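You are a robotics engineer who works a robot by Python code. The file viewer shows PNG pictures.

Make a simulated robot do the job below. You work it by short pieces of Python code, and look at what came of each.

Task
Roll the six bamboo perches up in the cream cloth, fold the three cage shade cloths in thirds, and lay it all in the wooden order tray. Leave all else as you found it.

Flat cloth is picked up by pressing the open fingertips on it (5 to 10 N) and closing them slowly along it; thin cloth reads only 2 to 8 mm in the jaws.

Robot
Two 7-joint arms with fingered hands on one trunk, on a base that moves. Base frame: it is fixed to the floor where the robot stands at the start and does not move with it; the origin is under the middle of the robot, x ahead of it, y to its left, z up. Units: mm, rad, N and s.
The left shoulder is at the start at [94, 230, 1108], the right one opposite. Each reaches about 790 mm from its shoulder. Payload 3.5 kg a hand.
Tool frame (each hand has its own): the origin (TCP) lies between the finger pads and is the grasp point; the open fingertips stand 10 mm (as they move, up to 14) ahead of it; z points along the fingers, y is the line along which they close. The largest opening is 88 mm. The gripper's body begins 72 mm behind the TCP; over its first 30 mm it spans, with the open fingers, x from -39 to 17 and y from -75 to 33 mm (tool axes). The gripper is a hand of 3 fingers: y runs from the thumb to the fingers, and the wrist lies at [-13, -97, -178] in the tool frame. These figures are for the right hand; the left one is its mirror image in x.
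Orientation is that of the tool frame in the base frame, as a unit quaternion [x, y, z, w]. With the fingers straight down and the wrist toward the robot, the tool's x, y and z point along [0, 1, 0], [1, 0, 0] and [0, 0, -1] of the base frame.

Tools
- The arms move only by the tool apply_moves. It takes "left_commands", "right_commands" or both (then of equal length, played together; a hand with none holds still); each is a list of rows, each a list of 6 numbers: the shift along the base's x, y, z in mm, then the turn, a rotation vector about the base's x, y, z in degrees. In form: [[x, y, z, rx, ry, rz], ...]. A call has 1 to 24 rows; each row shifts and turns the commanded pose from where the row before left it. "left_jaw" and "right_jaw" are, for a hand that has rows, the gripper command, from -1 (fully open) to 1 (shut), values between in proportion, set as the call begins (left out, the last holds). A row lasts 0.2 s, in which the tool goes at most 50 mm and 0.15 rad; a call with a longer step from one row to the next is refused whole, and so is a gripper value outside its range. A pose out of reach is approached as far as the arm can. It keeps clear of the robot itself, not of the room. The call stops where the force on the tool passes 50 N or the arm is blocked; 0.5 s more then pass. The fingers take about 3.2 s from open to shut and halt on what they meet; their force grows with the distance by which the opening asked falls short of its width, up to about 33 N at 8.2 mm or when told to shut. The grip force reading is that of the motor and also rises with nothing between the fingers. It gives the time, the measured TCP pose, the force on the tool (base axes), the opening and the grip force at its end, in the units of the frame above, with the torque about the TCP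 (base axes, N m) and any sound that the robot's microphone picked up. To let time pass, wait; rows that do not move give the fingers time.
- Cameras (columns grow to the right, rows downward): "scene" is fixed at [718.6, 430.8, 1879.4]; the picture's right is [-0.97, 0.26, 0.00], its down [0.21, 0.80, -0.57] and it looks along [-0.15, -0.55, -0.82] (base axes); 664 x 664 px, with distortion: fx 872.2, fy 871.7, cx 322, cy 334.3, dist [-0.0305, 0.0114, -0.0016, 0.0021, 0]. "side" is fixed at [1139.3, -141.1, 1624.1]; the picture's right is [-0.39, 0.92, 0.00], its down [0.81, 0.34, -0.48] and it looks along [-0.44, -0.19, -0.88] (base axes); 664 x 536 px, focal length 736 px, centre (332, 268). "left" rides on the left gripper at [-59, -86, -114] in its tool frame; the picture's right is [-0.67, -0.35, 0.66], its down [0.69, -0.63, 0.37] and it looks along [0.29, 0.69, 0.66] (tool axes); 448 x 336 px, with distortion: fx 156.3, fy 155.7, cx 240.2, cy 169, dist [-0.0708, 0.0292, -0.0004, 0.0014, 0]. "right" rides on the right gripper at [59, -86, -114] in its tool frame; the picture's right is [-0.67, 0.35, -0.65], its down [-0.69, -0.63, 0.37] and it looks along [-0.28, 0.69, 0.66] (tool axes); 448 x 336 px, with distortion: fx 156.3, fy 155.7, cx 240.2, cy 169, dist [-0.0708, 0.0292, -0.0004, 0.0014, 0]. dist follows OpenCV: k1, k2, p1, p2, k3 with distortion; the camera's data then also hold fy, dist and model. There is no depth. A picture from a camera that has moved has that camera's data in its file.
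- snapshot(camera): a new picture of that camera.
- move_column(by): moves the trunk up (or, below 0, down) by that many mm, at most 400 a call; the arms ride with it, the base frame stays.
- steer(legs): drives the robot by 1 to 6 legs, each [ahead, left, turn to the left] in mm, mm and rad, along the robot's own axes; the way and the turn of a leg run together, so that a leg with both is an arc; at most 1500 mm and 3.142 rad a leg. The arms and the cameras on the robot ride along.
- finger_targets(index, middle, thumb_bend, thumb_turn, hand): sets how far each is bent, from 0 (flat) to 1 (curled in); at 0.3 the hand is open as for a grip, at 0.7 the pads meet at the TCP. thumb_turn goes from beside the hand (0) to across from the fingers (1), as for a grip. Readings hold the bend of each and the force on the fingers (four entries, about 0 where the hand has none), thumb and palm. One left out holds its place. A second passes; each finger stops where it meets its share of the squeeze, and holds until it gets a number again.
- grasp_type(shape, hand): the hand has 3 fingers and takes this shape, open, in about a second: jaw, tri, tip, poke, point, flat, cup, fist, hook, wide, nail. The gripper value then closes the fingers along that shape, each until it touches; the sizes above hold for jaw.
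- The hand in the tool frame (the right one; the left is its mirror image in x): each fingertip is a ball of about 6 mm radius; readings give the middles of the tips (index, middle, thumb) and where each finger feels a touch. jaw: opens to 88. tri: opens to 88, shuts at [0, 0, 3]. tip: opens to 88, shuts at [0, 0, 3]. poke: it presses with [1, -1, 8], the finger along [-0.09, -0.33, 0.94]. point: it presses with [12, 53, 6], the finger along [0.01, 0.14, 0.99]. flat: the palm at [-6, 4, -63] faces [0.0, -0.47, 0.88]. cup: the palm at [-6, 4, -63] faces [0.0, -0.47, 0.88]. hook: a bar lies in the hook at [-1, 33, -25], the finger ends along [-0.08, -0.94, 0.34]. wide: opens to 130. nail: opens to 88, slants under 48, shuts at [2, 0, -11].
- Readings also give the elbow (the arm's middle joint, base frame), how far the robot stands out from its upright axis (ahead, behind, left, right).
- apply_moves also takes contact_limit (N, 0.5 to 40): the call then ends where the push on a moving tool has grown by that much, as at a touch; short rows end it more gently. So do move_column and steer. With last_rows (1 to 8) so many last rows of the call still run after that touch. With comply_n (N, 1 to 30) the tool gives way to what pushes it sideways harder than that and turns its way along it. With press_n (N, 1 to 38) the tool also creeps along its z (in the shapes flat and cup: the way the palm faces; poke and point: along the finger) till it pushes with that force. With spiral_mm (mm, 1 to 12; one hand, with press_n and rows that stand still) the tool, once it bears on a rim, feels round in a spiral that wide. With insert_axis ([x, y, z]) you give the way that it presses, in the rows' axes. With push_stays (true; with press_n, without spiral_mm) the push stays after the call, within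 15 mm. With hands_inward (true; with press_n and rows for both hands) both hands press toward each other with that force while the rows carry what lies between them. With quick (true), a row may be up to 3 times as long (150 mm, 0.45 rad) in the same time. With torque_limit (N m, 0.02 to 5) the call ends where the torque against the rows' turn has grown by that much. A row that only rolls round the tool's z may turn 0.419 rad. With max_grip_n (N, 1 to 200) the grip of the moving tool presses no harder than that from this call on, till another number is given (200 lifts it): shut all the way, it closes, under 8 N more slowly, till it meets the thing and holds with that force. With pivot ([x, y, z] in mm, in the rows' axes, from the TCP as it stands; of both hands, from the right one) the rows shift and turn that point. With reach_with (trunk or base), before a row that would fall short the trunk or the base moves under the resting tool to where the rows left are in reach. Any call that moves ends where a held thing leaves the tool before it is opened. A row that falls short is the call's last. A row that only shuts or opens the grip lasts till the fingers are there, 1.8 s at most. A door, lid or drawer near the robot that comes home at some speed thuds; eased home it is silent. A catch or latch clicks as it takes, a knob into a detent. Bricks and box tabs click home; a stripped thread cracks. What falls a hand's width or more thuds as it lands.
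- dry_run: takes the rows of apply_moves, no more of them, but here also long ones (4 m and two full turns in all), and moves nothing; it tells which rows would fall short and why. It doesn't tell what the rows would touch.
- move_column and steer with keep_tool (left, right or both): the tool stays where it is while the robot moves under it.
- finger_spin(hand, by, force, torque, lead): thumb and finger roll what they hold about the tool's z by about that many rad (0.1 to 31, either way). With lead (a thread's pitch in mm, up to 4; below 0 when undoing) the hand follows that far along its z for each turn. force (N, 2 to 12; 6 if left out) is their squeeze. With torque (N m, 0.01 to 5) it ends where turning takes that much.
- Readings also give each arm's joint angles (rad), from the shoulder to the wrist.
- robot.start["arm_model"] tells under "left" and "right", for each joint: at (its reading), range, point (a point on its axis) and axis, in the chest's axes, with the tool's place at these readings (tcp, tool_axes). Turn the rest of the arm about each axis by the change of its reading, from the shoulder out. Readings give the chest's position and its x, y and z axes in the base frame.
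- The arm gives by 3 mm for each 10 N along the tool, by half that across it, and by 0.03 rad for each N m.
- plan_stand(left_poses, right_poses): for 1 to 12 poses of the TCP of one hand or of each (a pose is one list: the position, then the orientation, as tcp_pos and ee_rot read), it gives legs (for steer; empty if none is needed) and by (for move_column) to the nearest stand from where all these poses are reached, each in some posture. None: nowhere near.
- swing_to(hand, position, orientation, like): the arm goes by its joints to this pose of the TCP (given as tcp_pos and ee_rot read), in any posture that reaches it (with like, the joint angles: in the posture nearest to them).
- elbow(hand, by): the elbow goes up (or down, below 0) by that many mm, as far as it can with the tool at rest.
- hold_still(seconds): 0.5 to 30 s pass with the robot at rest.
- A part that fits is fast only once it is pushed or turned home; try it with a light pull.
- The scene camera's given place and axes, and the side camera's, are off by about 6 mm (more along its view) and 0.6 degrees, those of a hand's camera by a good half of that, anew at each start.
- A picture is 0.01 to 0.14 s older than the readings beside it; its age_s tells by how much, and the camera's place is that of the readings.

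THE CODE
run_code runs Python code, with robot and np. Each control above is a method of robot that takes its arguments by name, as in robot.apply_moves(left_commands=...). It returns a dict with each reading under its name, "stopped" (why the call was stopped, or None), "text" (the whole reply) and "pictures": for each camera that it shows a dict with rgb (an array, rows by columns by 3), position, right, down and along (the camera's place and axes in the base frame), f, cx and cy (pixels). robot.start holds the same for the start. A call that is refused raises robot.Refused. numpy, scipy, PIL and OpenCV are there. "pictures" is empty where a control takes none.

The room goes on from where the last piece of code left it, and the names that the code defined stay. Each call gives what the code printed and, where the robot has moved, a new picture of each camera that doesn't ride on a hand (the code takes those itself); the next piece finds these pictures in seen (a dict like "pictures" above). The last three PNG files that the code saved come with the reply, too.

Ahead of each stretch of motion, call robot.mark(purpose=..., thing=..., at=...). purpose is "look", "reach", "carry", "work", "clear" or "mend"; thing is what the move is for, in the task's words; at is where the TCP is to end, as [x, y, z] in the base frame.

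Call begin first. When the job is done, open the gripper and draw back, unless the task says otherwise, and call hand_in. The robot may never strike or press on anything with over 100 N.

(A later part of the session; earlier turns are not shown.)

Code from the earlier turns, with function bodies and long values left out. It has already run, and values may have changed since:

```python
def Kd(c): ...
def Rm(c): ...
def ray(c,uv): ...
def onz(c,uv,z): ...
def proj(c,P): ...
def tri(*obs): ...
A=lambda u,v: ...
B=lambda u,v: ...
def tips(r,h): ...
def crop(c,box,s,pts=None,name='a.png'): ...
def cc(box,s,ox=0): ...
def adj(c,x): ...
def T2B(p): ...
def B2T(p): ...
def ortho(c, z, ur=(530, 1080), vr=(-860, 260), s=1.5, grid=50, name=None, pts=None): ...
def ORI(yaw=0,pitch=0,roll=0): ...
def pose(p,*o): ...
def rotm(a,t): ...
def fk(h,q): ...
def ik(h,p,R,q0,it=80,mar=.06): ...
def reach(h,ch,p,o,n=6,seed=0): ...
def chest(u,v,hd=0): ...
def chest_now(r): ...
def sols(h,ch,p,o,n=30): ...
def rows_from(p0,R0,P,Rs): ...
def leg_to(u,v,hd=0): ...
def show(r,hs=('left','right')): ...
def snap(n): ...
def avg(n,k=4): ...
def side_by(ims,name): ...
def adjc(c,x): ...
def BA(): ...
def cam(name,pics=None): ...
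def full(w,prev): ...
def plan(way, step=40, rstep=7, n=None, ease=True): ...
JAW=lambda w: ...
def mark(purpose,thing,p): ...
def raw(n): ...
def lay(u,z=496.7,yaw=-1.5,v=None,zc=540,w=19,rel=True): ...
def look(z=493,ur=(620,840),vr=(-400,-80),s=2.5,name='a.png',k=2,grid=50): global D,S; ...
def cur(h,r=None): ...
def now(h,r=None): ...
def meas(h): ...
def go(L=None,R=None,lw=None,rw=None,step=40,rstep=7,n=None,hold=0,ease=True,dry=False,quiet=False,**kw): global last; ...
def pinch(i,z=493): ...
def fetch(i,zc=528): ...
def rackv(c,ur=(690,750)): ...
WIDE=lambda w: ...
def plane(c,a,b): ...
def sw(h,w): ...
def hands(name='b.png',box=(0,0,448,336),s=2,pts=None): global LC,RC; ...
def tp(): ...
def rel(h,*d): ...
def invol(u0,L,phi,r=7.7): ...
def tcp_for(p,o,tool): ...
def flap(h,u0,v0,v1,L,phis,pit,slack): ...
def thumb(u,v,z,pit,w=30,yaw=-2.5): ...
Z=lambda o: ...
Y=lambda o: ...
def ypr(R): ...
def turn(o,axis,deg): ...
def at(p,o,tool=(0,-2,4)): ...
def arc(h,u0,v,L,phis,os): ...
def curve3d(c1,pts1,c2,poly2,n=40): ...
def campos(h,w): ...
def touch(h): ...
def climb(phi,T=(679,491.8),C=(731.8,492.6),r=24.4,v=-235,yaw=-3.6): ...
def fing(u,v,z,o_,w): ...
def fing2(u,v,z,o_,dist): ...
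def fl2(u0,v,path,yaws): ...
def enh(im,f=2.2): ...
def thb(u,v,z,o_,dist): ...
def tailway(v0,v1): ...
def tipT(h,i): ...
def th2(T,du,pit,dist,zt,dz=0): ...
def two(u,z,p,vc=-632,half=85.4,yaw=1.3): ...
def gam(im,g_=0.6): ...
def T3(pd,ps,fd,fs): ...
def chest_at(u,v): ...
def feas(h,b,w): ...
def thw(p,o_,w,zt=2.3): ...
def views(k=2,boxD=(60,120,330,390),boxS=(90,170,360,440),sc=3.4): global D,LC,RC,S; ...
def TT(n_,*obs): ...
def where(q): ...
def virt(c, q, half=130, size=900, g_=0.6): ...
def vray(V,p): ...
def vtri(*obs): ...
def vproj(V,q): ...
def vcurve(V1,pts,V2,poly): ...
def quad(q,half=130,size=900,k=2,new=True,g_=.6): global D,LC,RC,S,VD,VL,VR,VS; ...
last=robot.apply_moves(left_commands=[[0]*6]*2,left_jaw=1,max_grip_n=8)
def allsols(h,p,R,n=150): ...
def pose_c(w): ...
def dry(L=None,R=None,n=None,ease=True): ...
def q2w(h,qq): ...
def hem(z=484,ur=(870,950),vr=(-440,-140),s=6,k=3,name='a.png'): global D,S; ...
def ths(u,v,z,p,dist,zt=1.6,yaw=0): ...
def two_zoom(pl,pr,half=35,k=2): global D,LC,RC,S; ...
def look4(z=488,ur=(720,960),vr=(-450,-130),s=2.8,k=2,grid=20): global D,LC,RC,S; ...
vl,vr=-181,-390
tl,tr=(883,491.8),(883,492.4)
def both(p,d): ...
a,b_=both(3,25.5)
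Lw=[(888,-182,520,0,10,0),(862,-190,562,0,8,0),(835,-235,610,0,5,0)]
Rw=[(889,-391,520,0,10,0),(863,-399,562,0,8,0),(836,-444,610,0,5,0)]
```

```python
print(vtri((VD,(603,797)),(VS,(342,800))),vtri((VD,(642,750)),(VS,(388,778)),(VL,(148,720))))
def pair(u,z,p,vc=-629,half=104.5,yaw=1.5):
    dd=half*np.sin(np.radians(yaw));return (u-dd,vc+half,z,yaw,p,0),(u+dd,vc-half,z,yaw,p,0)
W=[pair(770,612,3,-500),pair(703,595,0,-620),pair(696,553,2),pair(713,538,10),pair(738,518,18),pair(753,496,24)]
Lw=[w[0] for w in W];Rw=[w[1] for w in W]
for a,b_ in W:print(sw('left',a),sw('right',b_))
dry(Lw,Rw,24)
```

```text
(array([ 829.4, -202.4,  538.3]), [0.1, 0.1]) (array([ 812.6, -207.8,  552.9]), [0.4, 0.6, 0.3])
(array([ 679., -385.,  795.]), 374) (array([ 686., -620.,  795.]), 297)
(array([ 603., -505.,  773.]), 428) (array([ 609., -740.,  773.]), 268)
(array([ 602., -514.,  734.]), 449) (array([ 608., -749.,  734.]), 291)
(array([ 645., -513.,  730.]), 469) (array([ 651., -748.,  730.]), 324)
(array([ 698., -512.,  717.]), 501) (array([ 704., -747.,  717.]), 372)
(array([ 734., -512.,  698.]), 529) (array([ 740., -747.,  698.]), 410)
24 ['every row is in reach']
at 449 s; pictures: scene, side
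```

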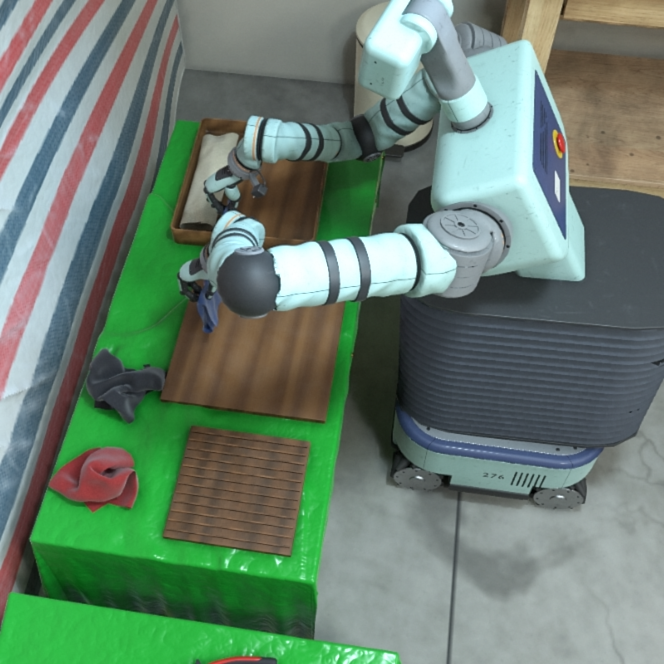

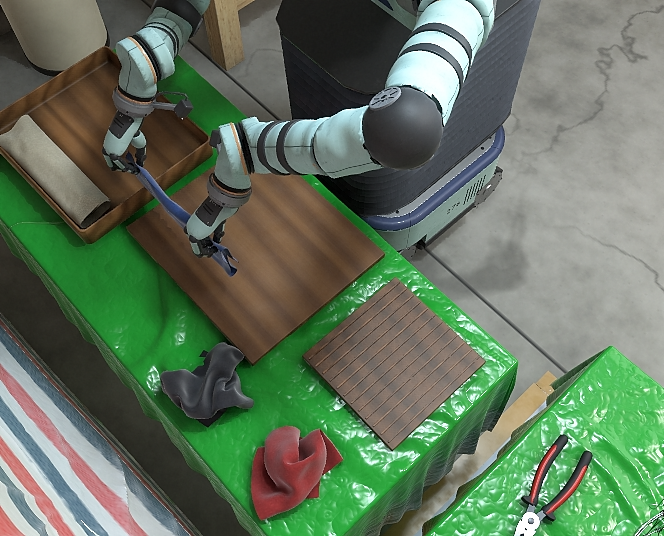

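```python
W=[pair(775,612,2,-500),pair(712,596,-2,-622),pair(706,554,-1),pair(724,547,8),pair(746,527,17),pair(759,497,24)]
Lw=[w[0] for w in W];Rw=[w[1] for w in W]
mark('carry','folded blue shade cloth',Lw[-1])
if dry(Lw,Rw,24): go(L=Lw,R=Rw,n=24)
look4(z=487,ur=(660,900),vr=(-800,-460),s=2.6)
```

```text
24 ['every row is in reach']
L T [ 756.09 -523.92  496.9 ] ypr [ 1.58 23.85 -0.07] F [ 0.17 -0.14 -1.  ] w 5.9 g 9.2 ff [0.0, 0.0, 0.0, 0.1, 0.0, 0.1]
R T [ 762.7  -732.63  496.5 ] ypr [ 1.81 23.61  0.11] F [-2.03 -2.85 -0.1 ] w 2.0 g 8.8 ff [0.0, 0.0, 0.0, 0.0, 0.0, 0.0]
t 454.8
at 455 s; pictures: scene, side, a.png, b.png
```

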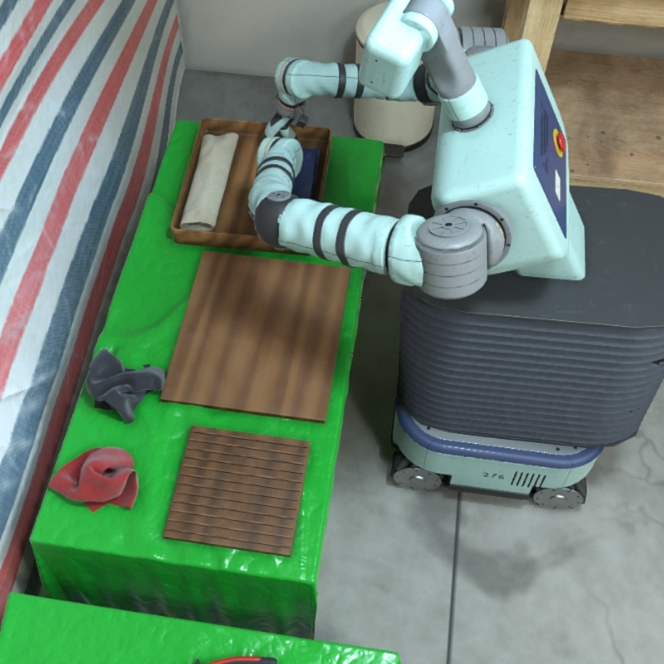

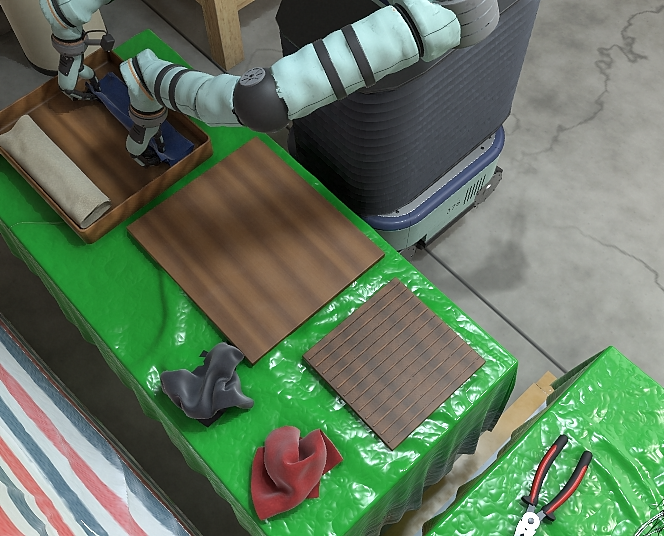

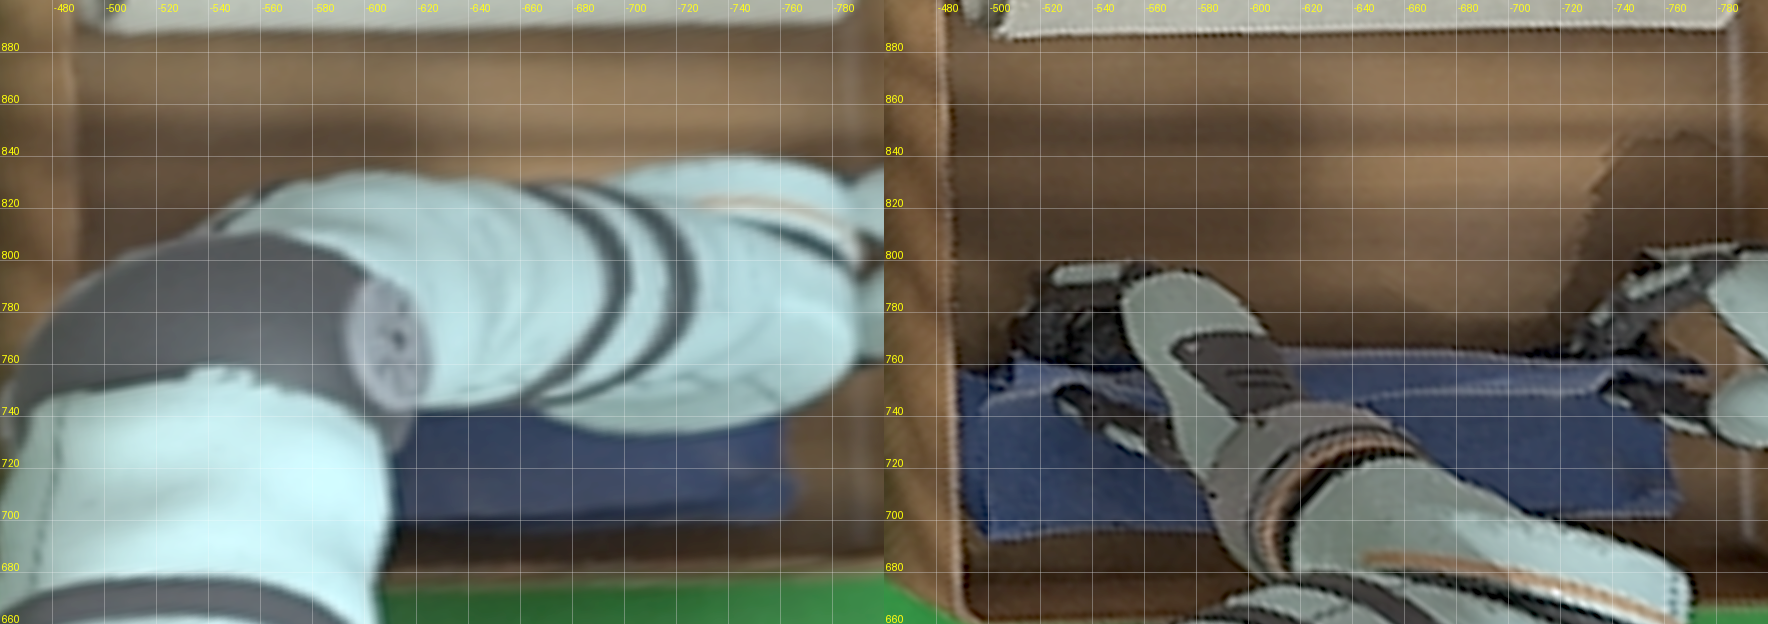

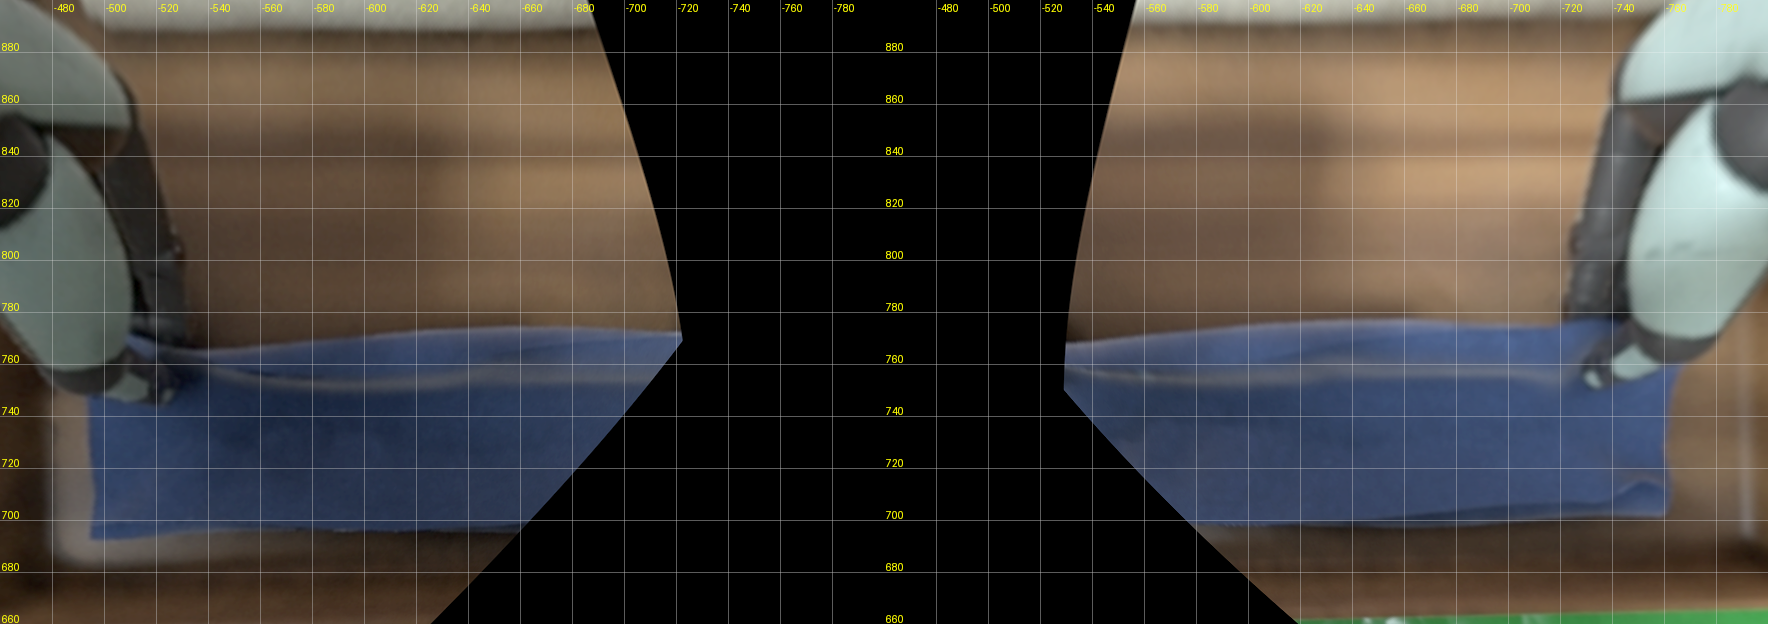

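```python
W=[pair(768,499,24)];mark('clear','folded blue shade cloth',pair(800,540,15)[0])
go(L=[W[0][0]],R=[W[0][1]],lw=18,rw=18,n=3,quiet=True)
W=[pair(790,501,22),pair(805,520,17),pair(808,560,10)]
go(L=[w[0] for w in W],R=[w[1] for w in W],n=7)
look4(z=487,ur=(660,900),vr=(-800,-460),s=2.6)
D=avg('side',5);S=avg('scene',5)
VD=virt(D,(965,-90,495),100,900,.5);VS=virt(S,(965,-90,495),100,900,.5)
for V in(VD,VS):V['dist']=np.linalg.norm(T2B((965,-90,495))-V['o'])
side_by([VD['im'],VS['im']],'c.png')
```

```text
L T [ 805.06 -524.35  559.7 ] ypr [ 1.6  10.02  0.12] F [-0.84  1.16 -1.8 ] w 18.2 g 0.0 ff [0.1, 0.1, 0.0, 0.1, 0.1, 0.0]
R T [ 811.58 -732.12  559.5 ] ypr [ 1.9  10.06 -0.11] F [-1.07 -2.54  0.3 ] w 16.2 g 0.0 ff [0.0, 0.0, 0.0, 0.1, 0.0, 0.0]
t 458.1
at 458 s; pictures: scene, side, a.png, b.png, c.png
```

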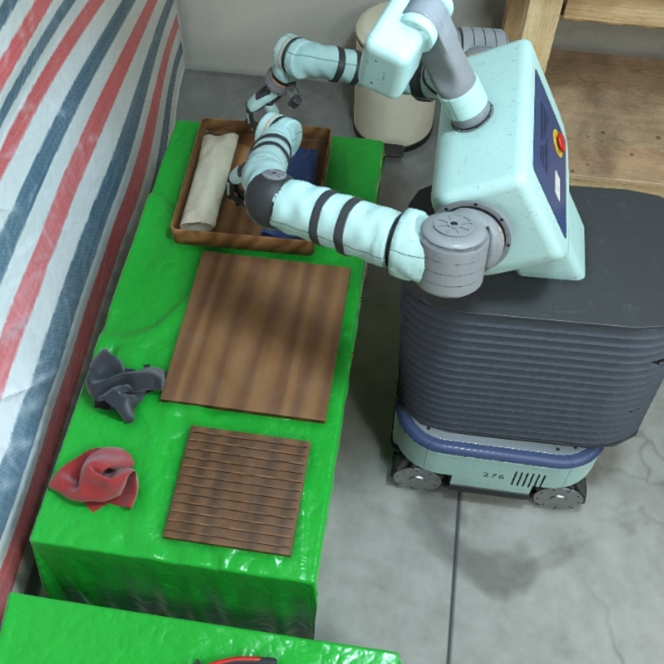

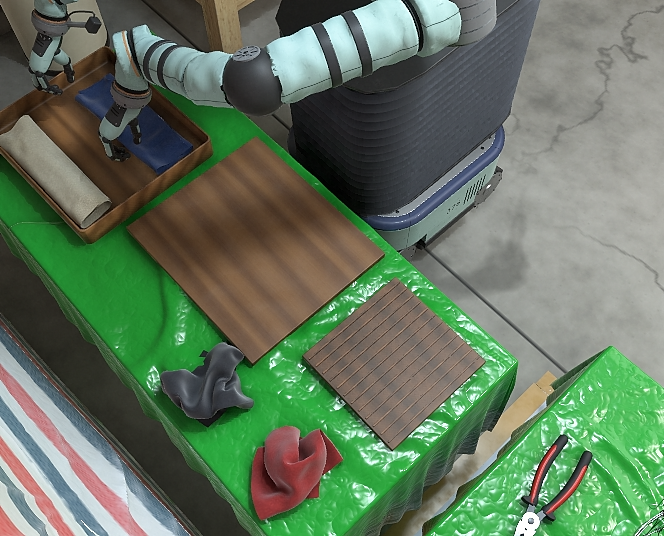

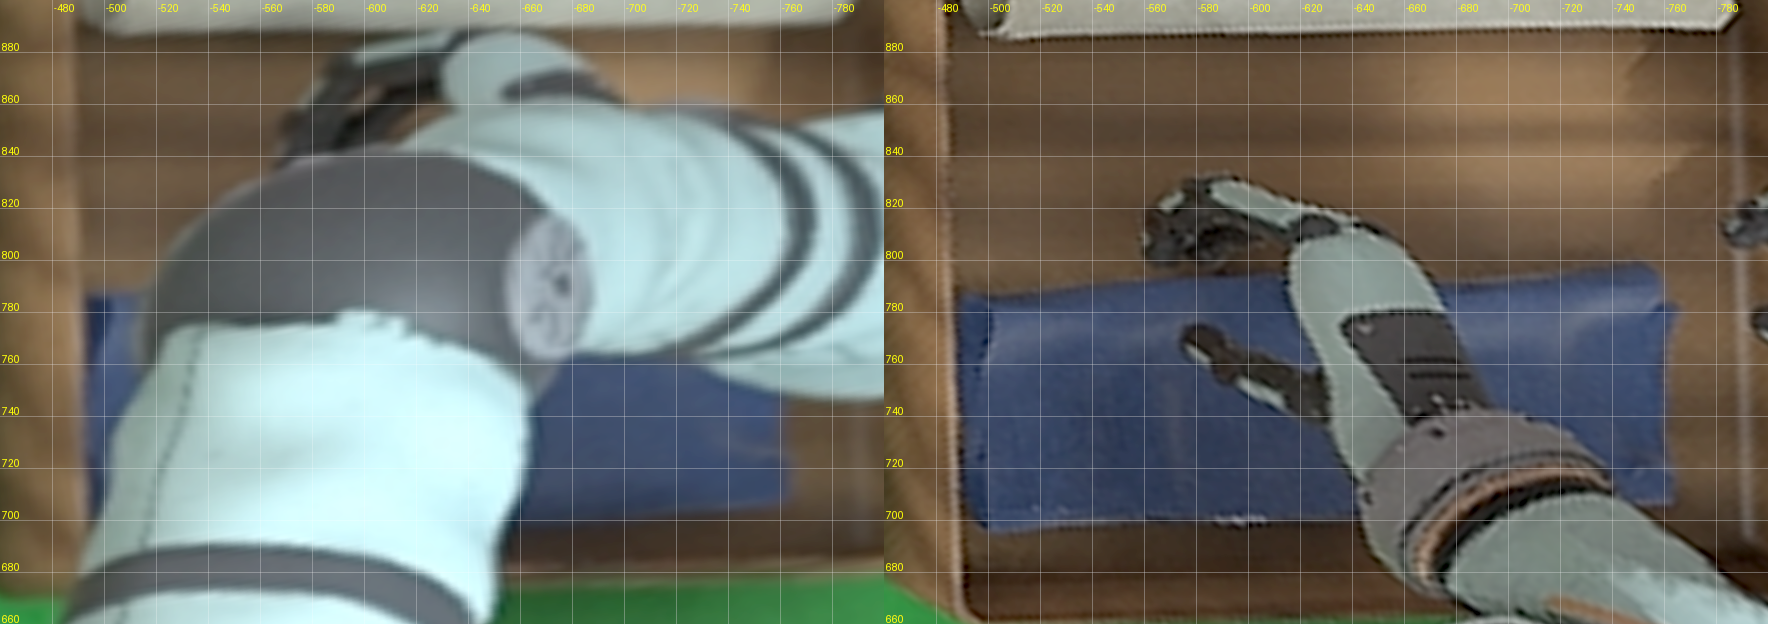

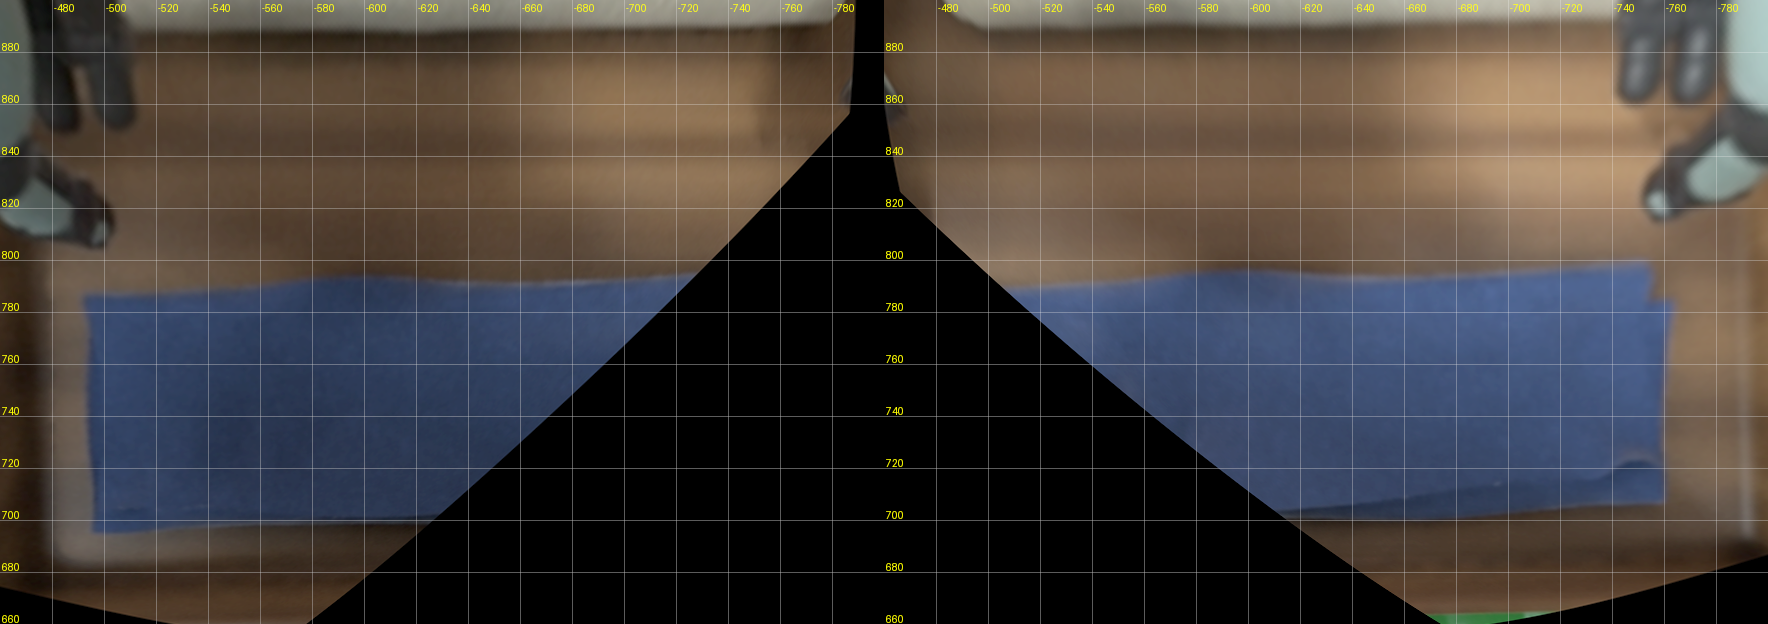

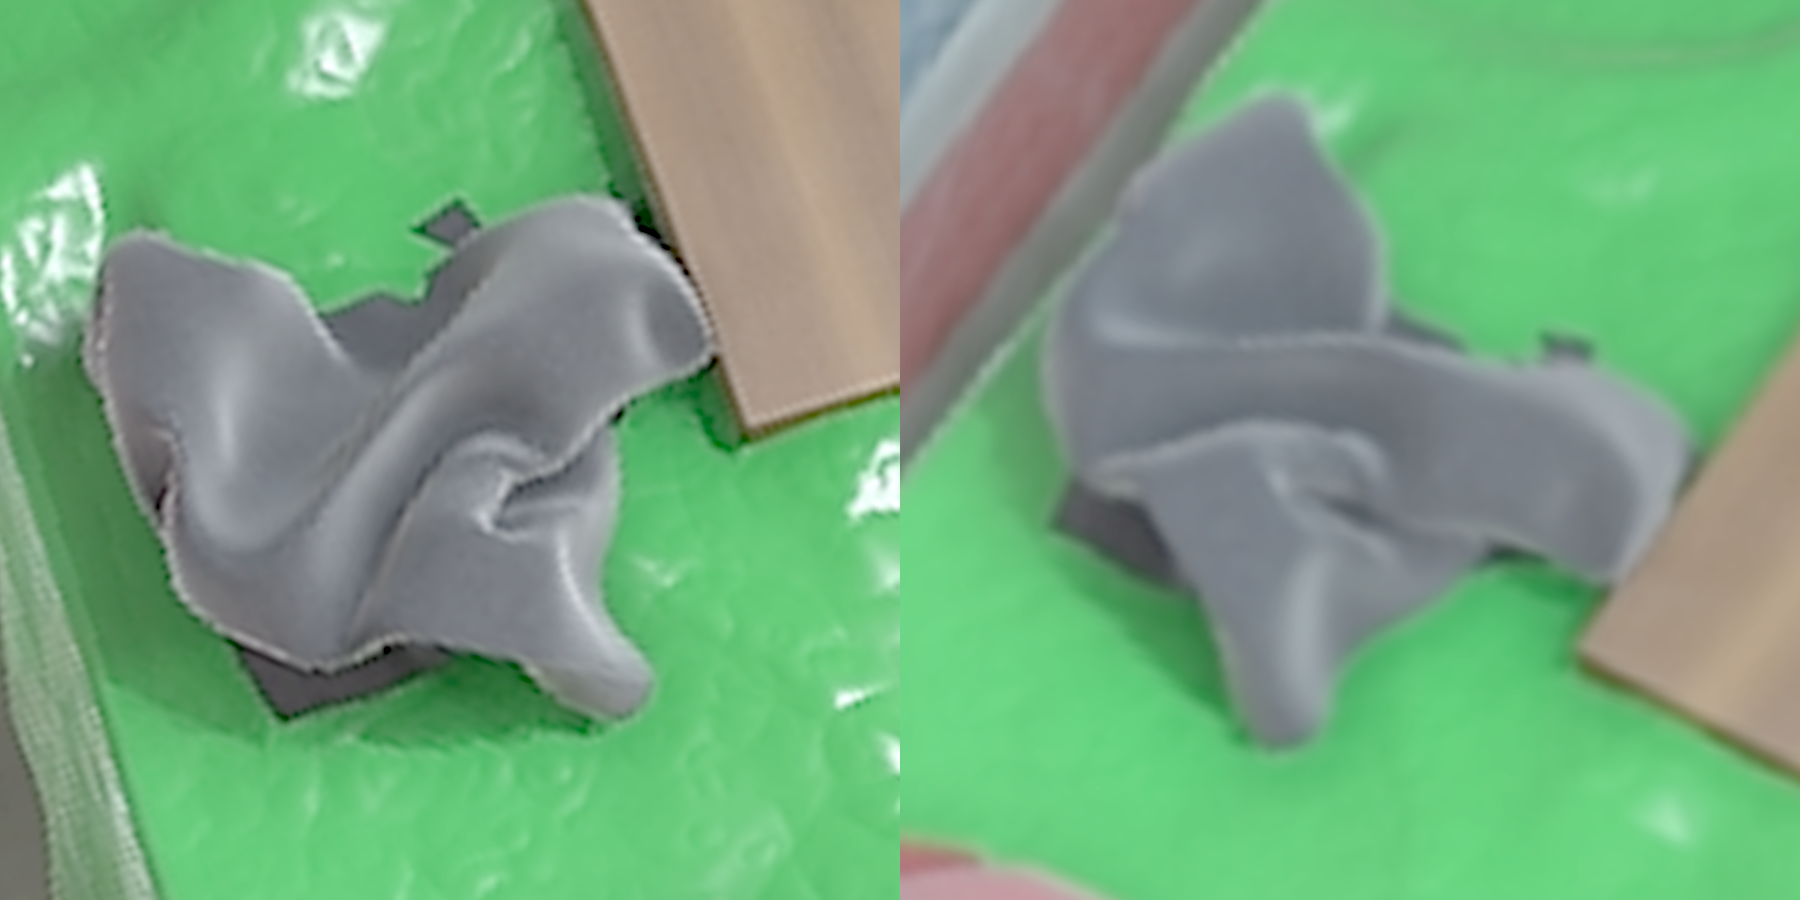

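```python
print('left lobe tip',vtri((VD,(625,712)),(VS,(378,745))))
print('left lobe ridge',vcurve(VD,[(555,545),(570,590),(595,635),(620,670)],VS,[(410,540),(405,600),(400,660),(385,720)]))
print('hole',vtri((VD,(505,500)),(VS,(405,495))))
print('top fold',vtri((VD,(490,437)),(VS,(440,430))))
print('far right lobe',vtri((VD,(135,232)),(VS,(380,92))))
print('board lobe',vtri((VD,(700,360)),(VS,(712,578))),vtri((VD,(590,198)),(VS,(760,400))))
print('central ridge',vcurve(VD,[(330,560),(370,470),(420,400),(480,330)],VS,[(190,400),(280,370),(400,350),(500,360),(620,390),(700,420)]))
print('corner',vtri((VD,(285,718)),(VS,(150,522))))
```

```text
left lobe tip (array([944.6, -26.9, 474.2]), [0.6, 0.6])
left lobe ridge [[952.7 -54.2 515.9   0.6]
 [950.8 -48.7 499.9   0.5]
 [947.3 -40.9 488.2   0.5]
 [944.4 -32.3 485.8   0.2]]
hole (array([960.2, -66.4, 513.8]), [1.8, 1.8])
top fold (array([959.6, -78.7, 523.3]), [1.0, 1.0])
far right lobe (array([1018.9, -148.1,  524.4]), [1.3, 1.3])
board lobe (array([902.5, -98.9, 481.5]), [0.7, 0.7]) (array([ 915. , -140.6,  490.1]), [0.3, 0.3])
central ridge [[1001.3  -61.4  528.9    0.4]
 [ 986.8  -78.9  527.6    0.5]
 [ 971.4  -91.2  527.     0.4]
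 [ 952.3 -107.6  514.7    0.5]]
corner (array([1017.4,  -47.1,  478.4]), [0.2, 0.2])
at 458 s; pictures: none, as the robot has not moved
```

```python
Lw=[(830,-400,610,0,2,0),(905,-170,620,-15,-6,0),(945,-75,590,-30,-10,0)]
Rw=[(808,-690,595,0,7,8),(800,-620,635,0,3,25),(795,-570,650,0,0,40)]
mark('reach','grey shade cloth',(970,-85,505))
if dry(Lw,Rw,16): go(L=Lw,R=Rw,n=16,lw=30,rw=22)
print(last['left_joint angles'])
quad((965,-85,500),100,k=3,g_=.5)
```

```text
16 ['every row is in reach']
L T [944.46 -74.85 590.  ] ypr [-29.88 -10.09  -0.19] F [ 1.09  0.26 -1.8 ] w 29.4 g 0.0 ff [0.1, 0.0, 0.0, 0.0, 0.0, 0.1]
R T [ 795.99 -568.04  649.5 ] ypr [ 0.11 -0.16 39.89] F [-1.93 -1.83 -1.7 ] w 19.9 g 0.1 ff [0.1, 0.0, 0.0, 0.0, 0.0, 0.1]
t 462.5
[2.086, 1.272, -2.276, 1.477, 0.86, 0.119, 0.981]
at 462 s; pictures: scene, side, a.png, b.png
```

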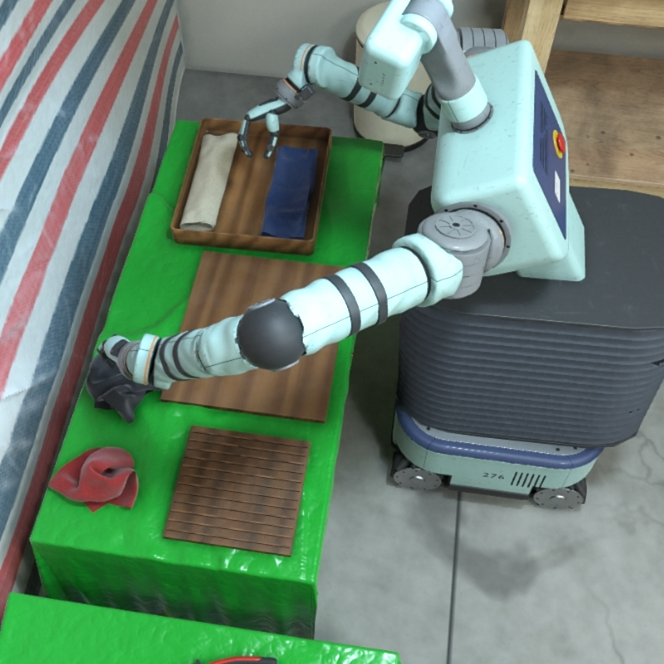

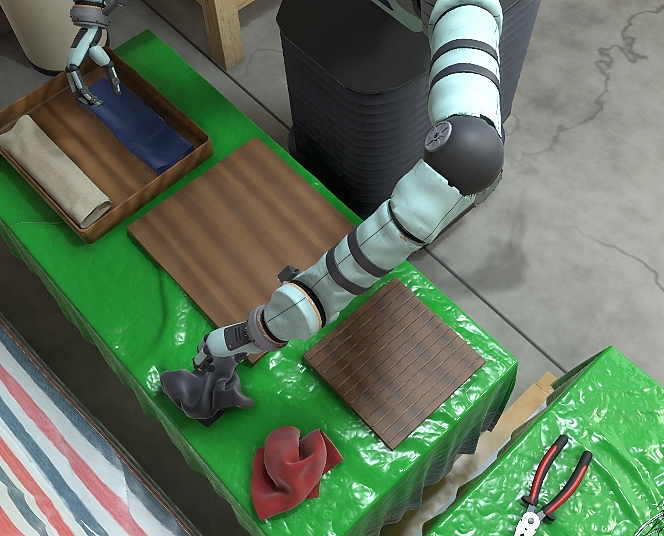

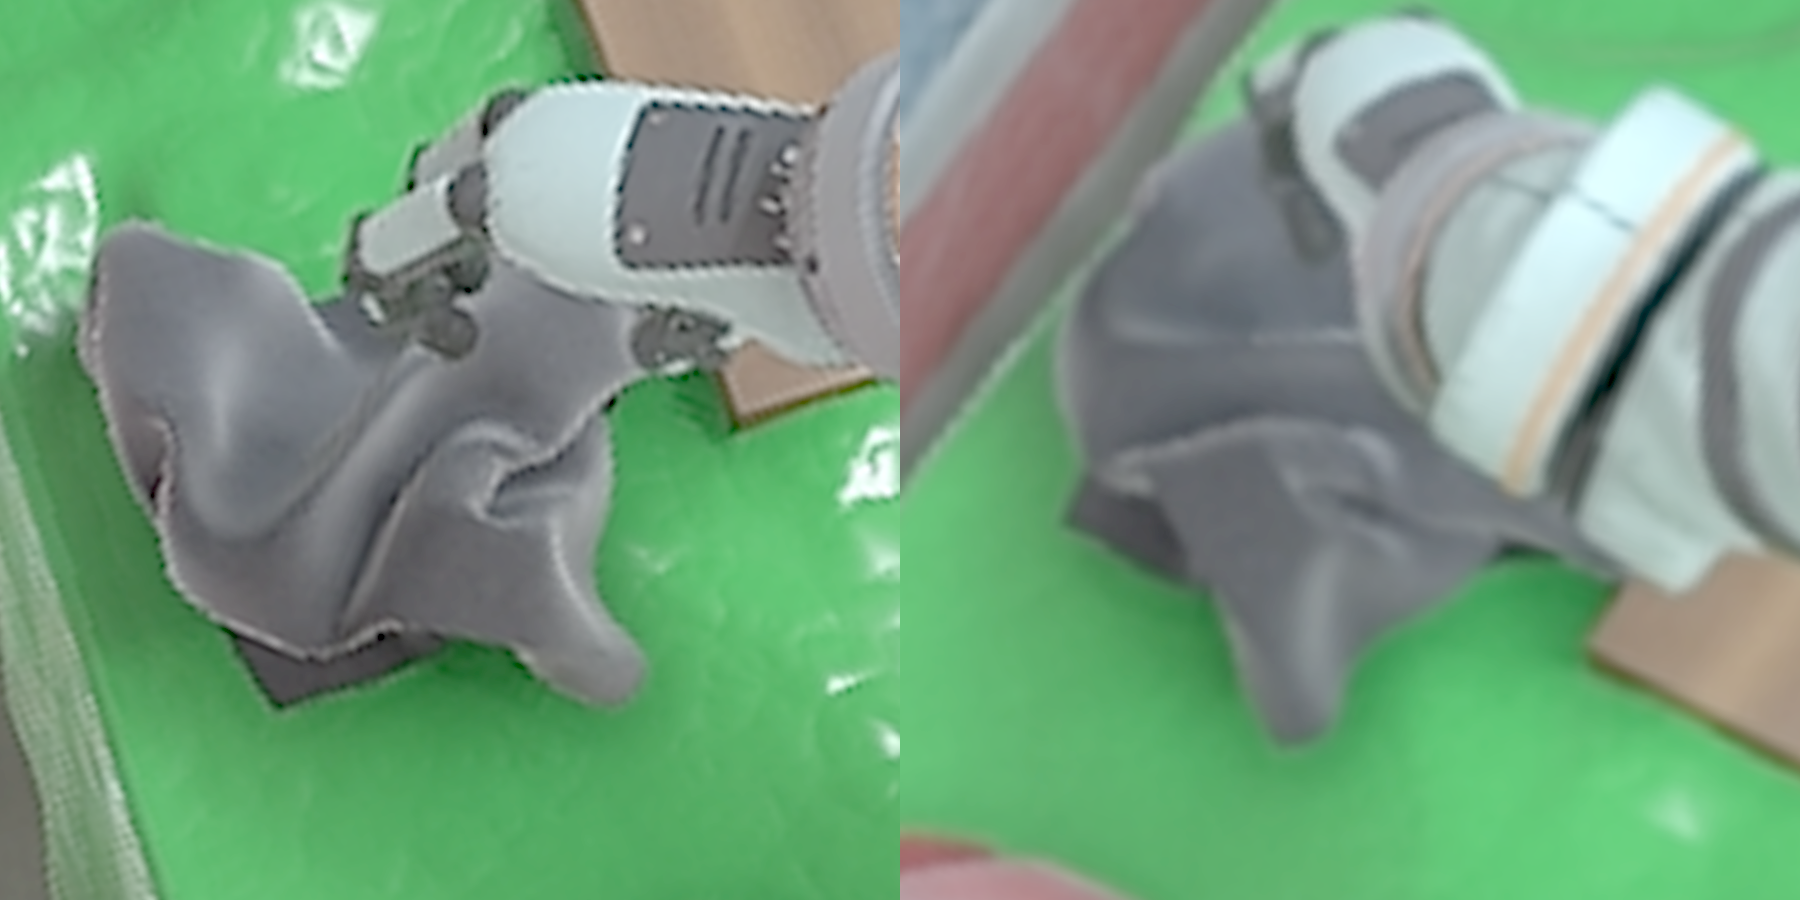

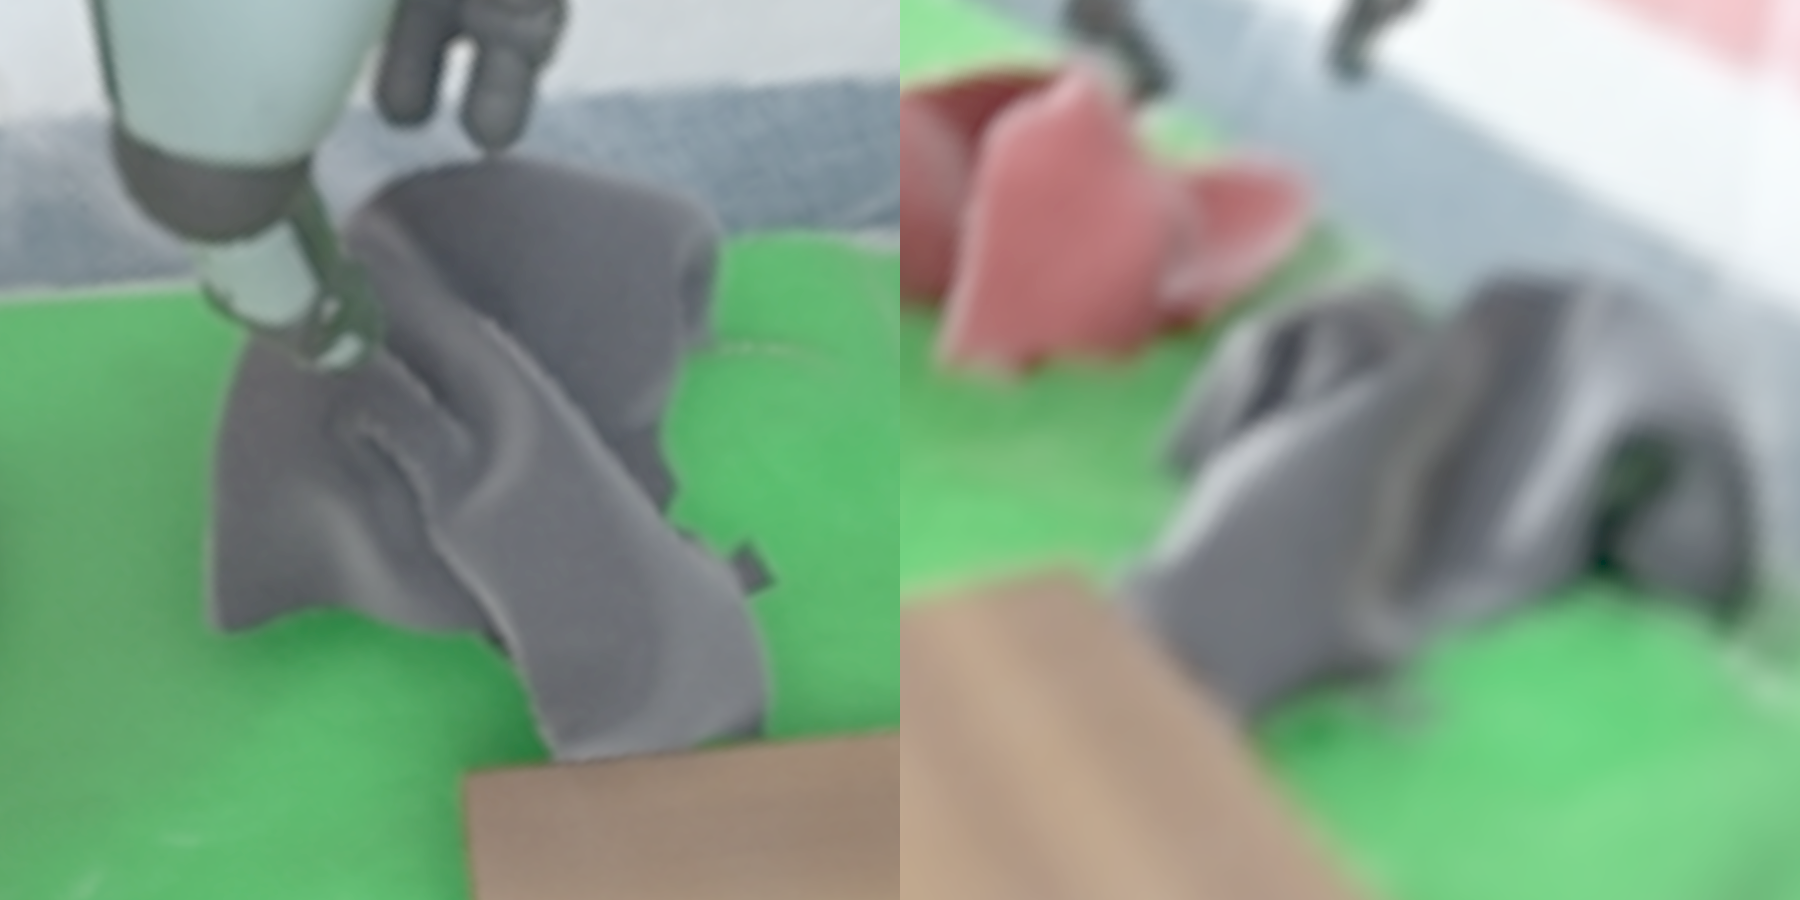

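```python
print('ramp left edge',vcurve(VL,[(400,460),(435,535),(470,580),(510,650),(545,740)],VD,[(495,480),(545,455),(580,420),(620,385),(690,360),(705,345)]))
print('ramp right edge',vcurve(VL,[(490,320),(560,390),(620,460),(680,530)],VD,[(300,520),(330,460),(375,400),(420,345),(470,250)]))
for p in[(950,-103,515),(940,-108,510),(960,-95,520),(930,-115,500)]:print(p,np.round(vproj(VL,p)),np.round(vproj(VD,p)),np.round(vproj(VR,p)))
print(last['left_elbow'])
```

```text
ramp left edge [[ 958.8  -73.7  506.1    3.5]
 [ 933.9  -79.   514.7    0. ]
 [ 953.   -88.7  462.6    0.8]
 [ 947.4  -99.1  433.9    0.1]
 [ 908.7 -100.   468.7    0.4]]
ramp right edge [[ 974.2  -94.1  531.     0.6]
 [ 961.5 -107.3  522.2    0.7]
 [ 952.7 -119.9  508.2    0.4]
 [ 944.5 -133.8  491.5    3.5]]
(950, -103, 515) [545. 458.] [489. 334.] [425. 433.]
(940, -108, 510) [575. 510.] [524. 309.] [393. 473.]
(960, -95, 520) [501. 407.] [457. 370.] [450. 389.]
(930, -115, 500) [613. 575.] [556. 286.] [365. 539.]
[604.0, -203.0, 949.0]
at 462 s; pictures: none, as the robot has not moved
```

```python
Lw=[(948,-99,545,-48,-5,0),(948,-100,499,-50,-3,0)]
mark('reach','grey shade cloth',Lw[-1])
if dry(Lw,None,8): go(L=Lw,n=8,lw=56)
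print(last['left_joint angles'],[tipT('left',i).round(1) for i in range(3)])
quad((950,-98,500),80,k=2,g_=.5)
```

```text
8 ['every row is in reach']
L T [947.44 -99.41 497.9 ] ypr [-50.05  -3.32  -0.25] F [ 0.16  1.38 -1.1 ] w 54.9 g 0.0 ff [0.1, 0.1, 0.0, 0.0, 0.1, 0.0]
t 464.4
[1.845, 0.977, -2.232, 1.019, 0.194, 0.543, 1.246] [array([ 965.3, -127.6,  496.8]), array([ 976. , -119. ,  496.7]), array([925.3, -72.6, 492.8])]
at 464 s; pictures: scene, side, a.png, b.png
```

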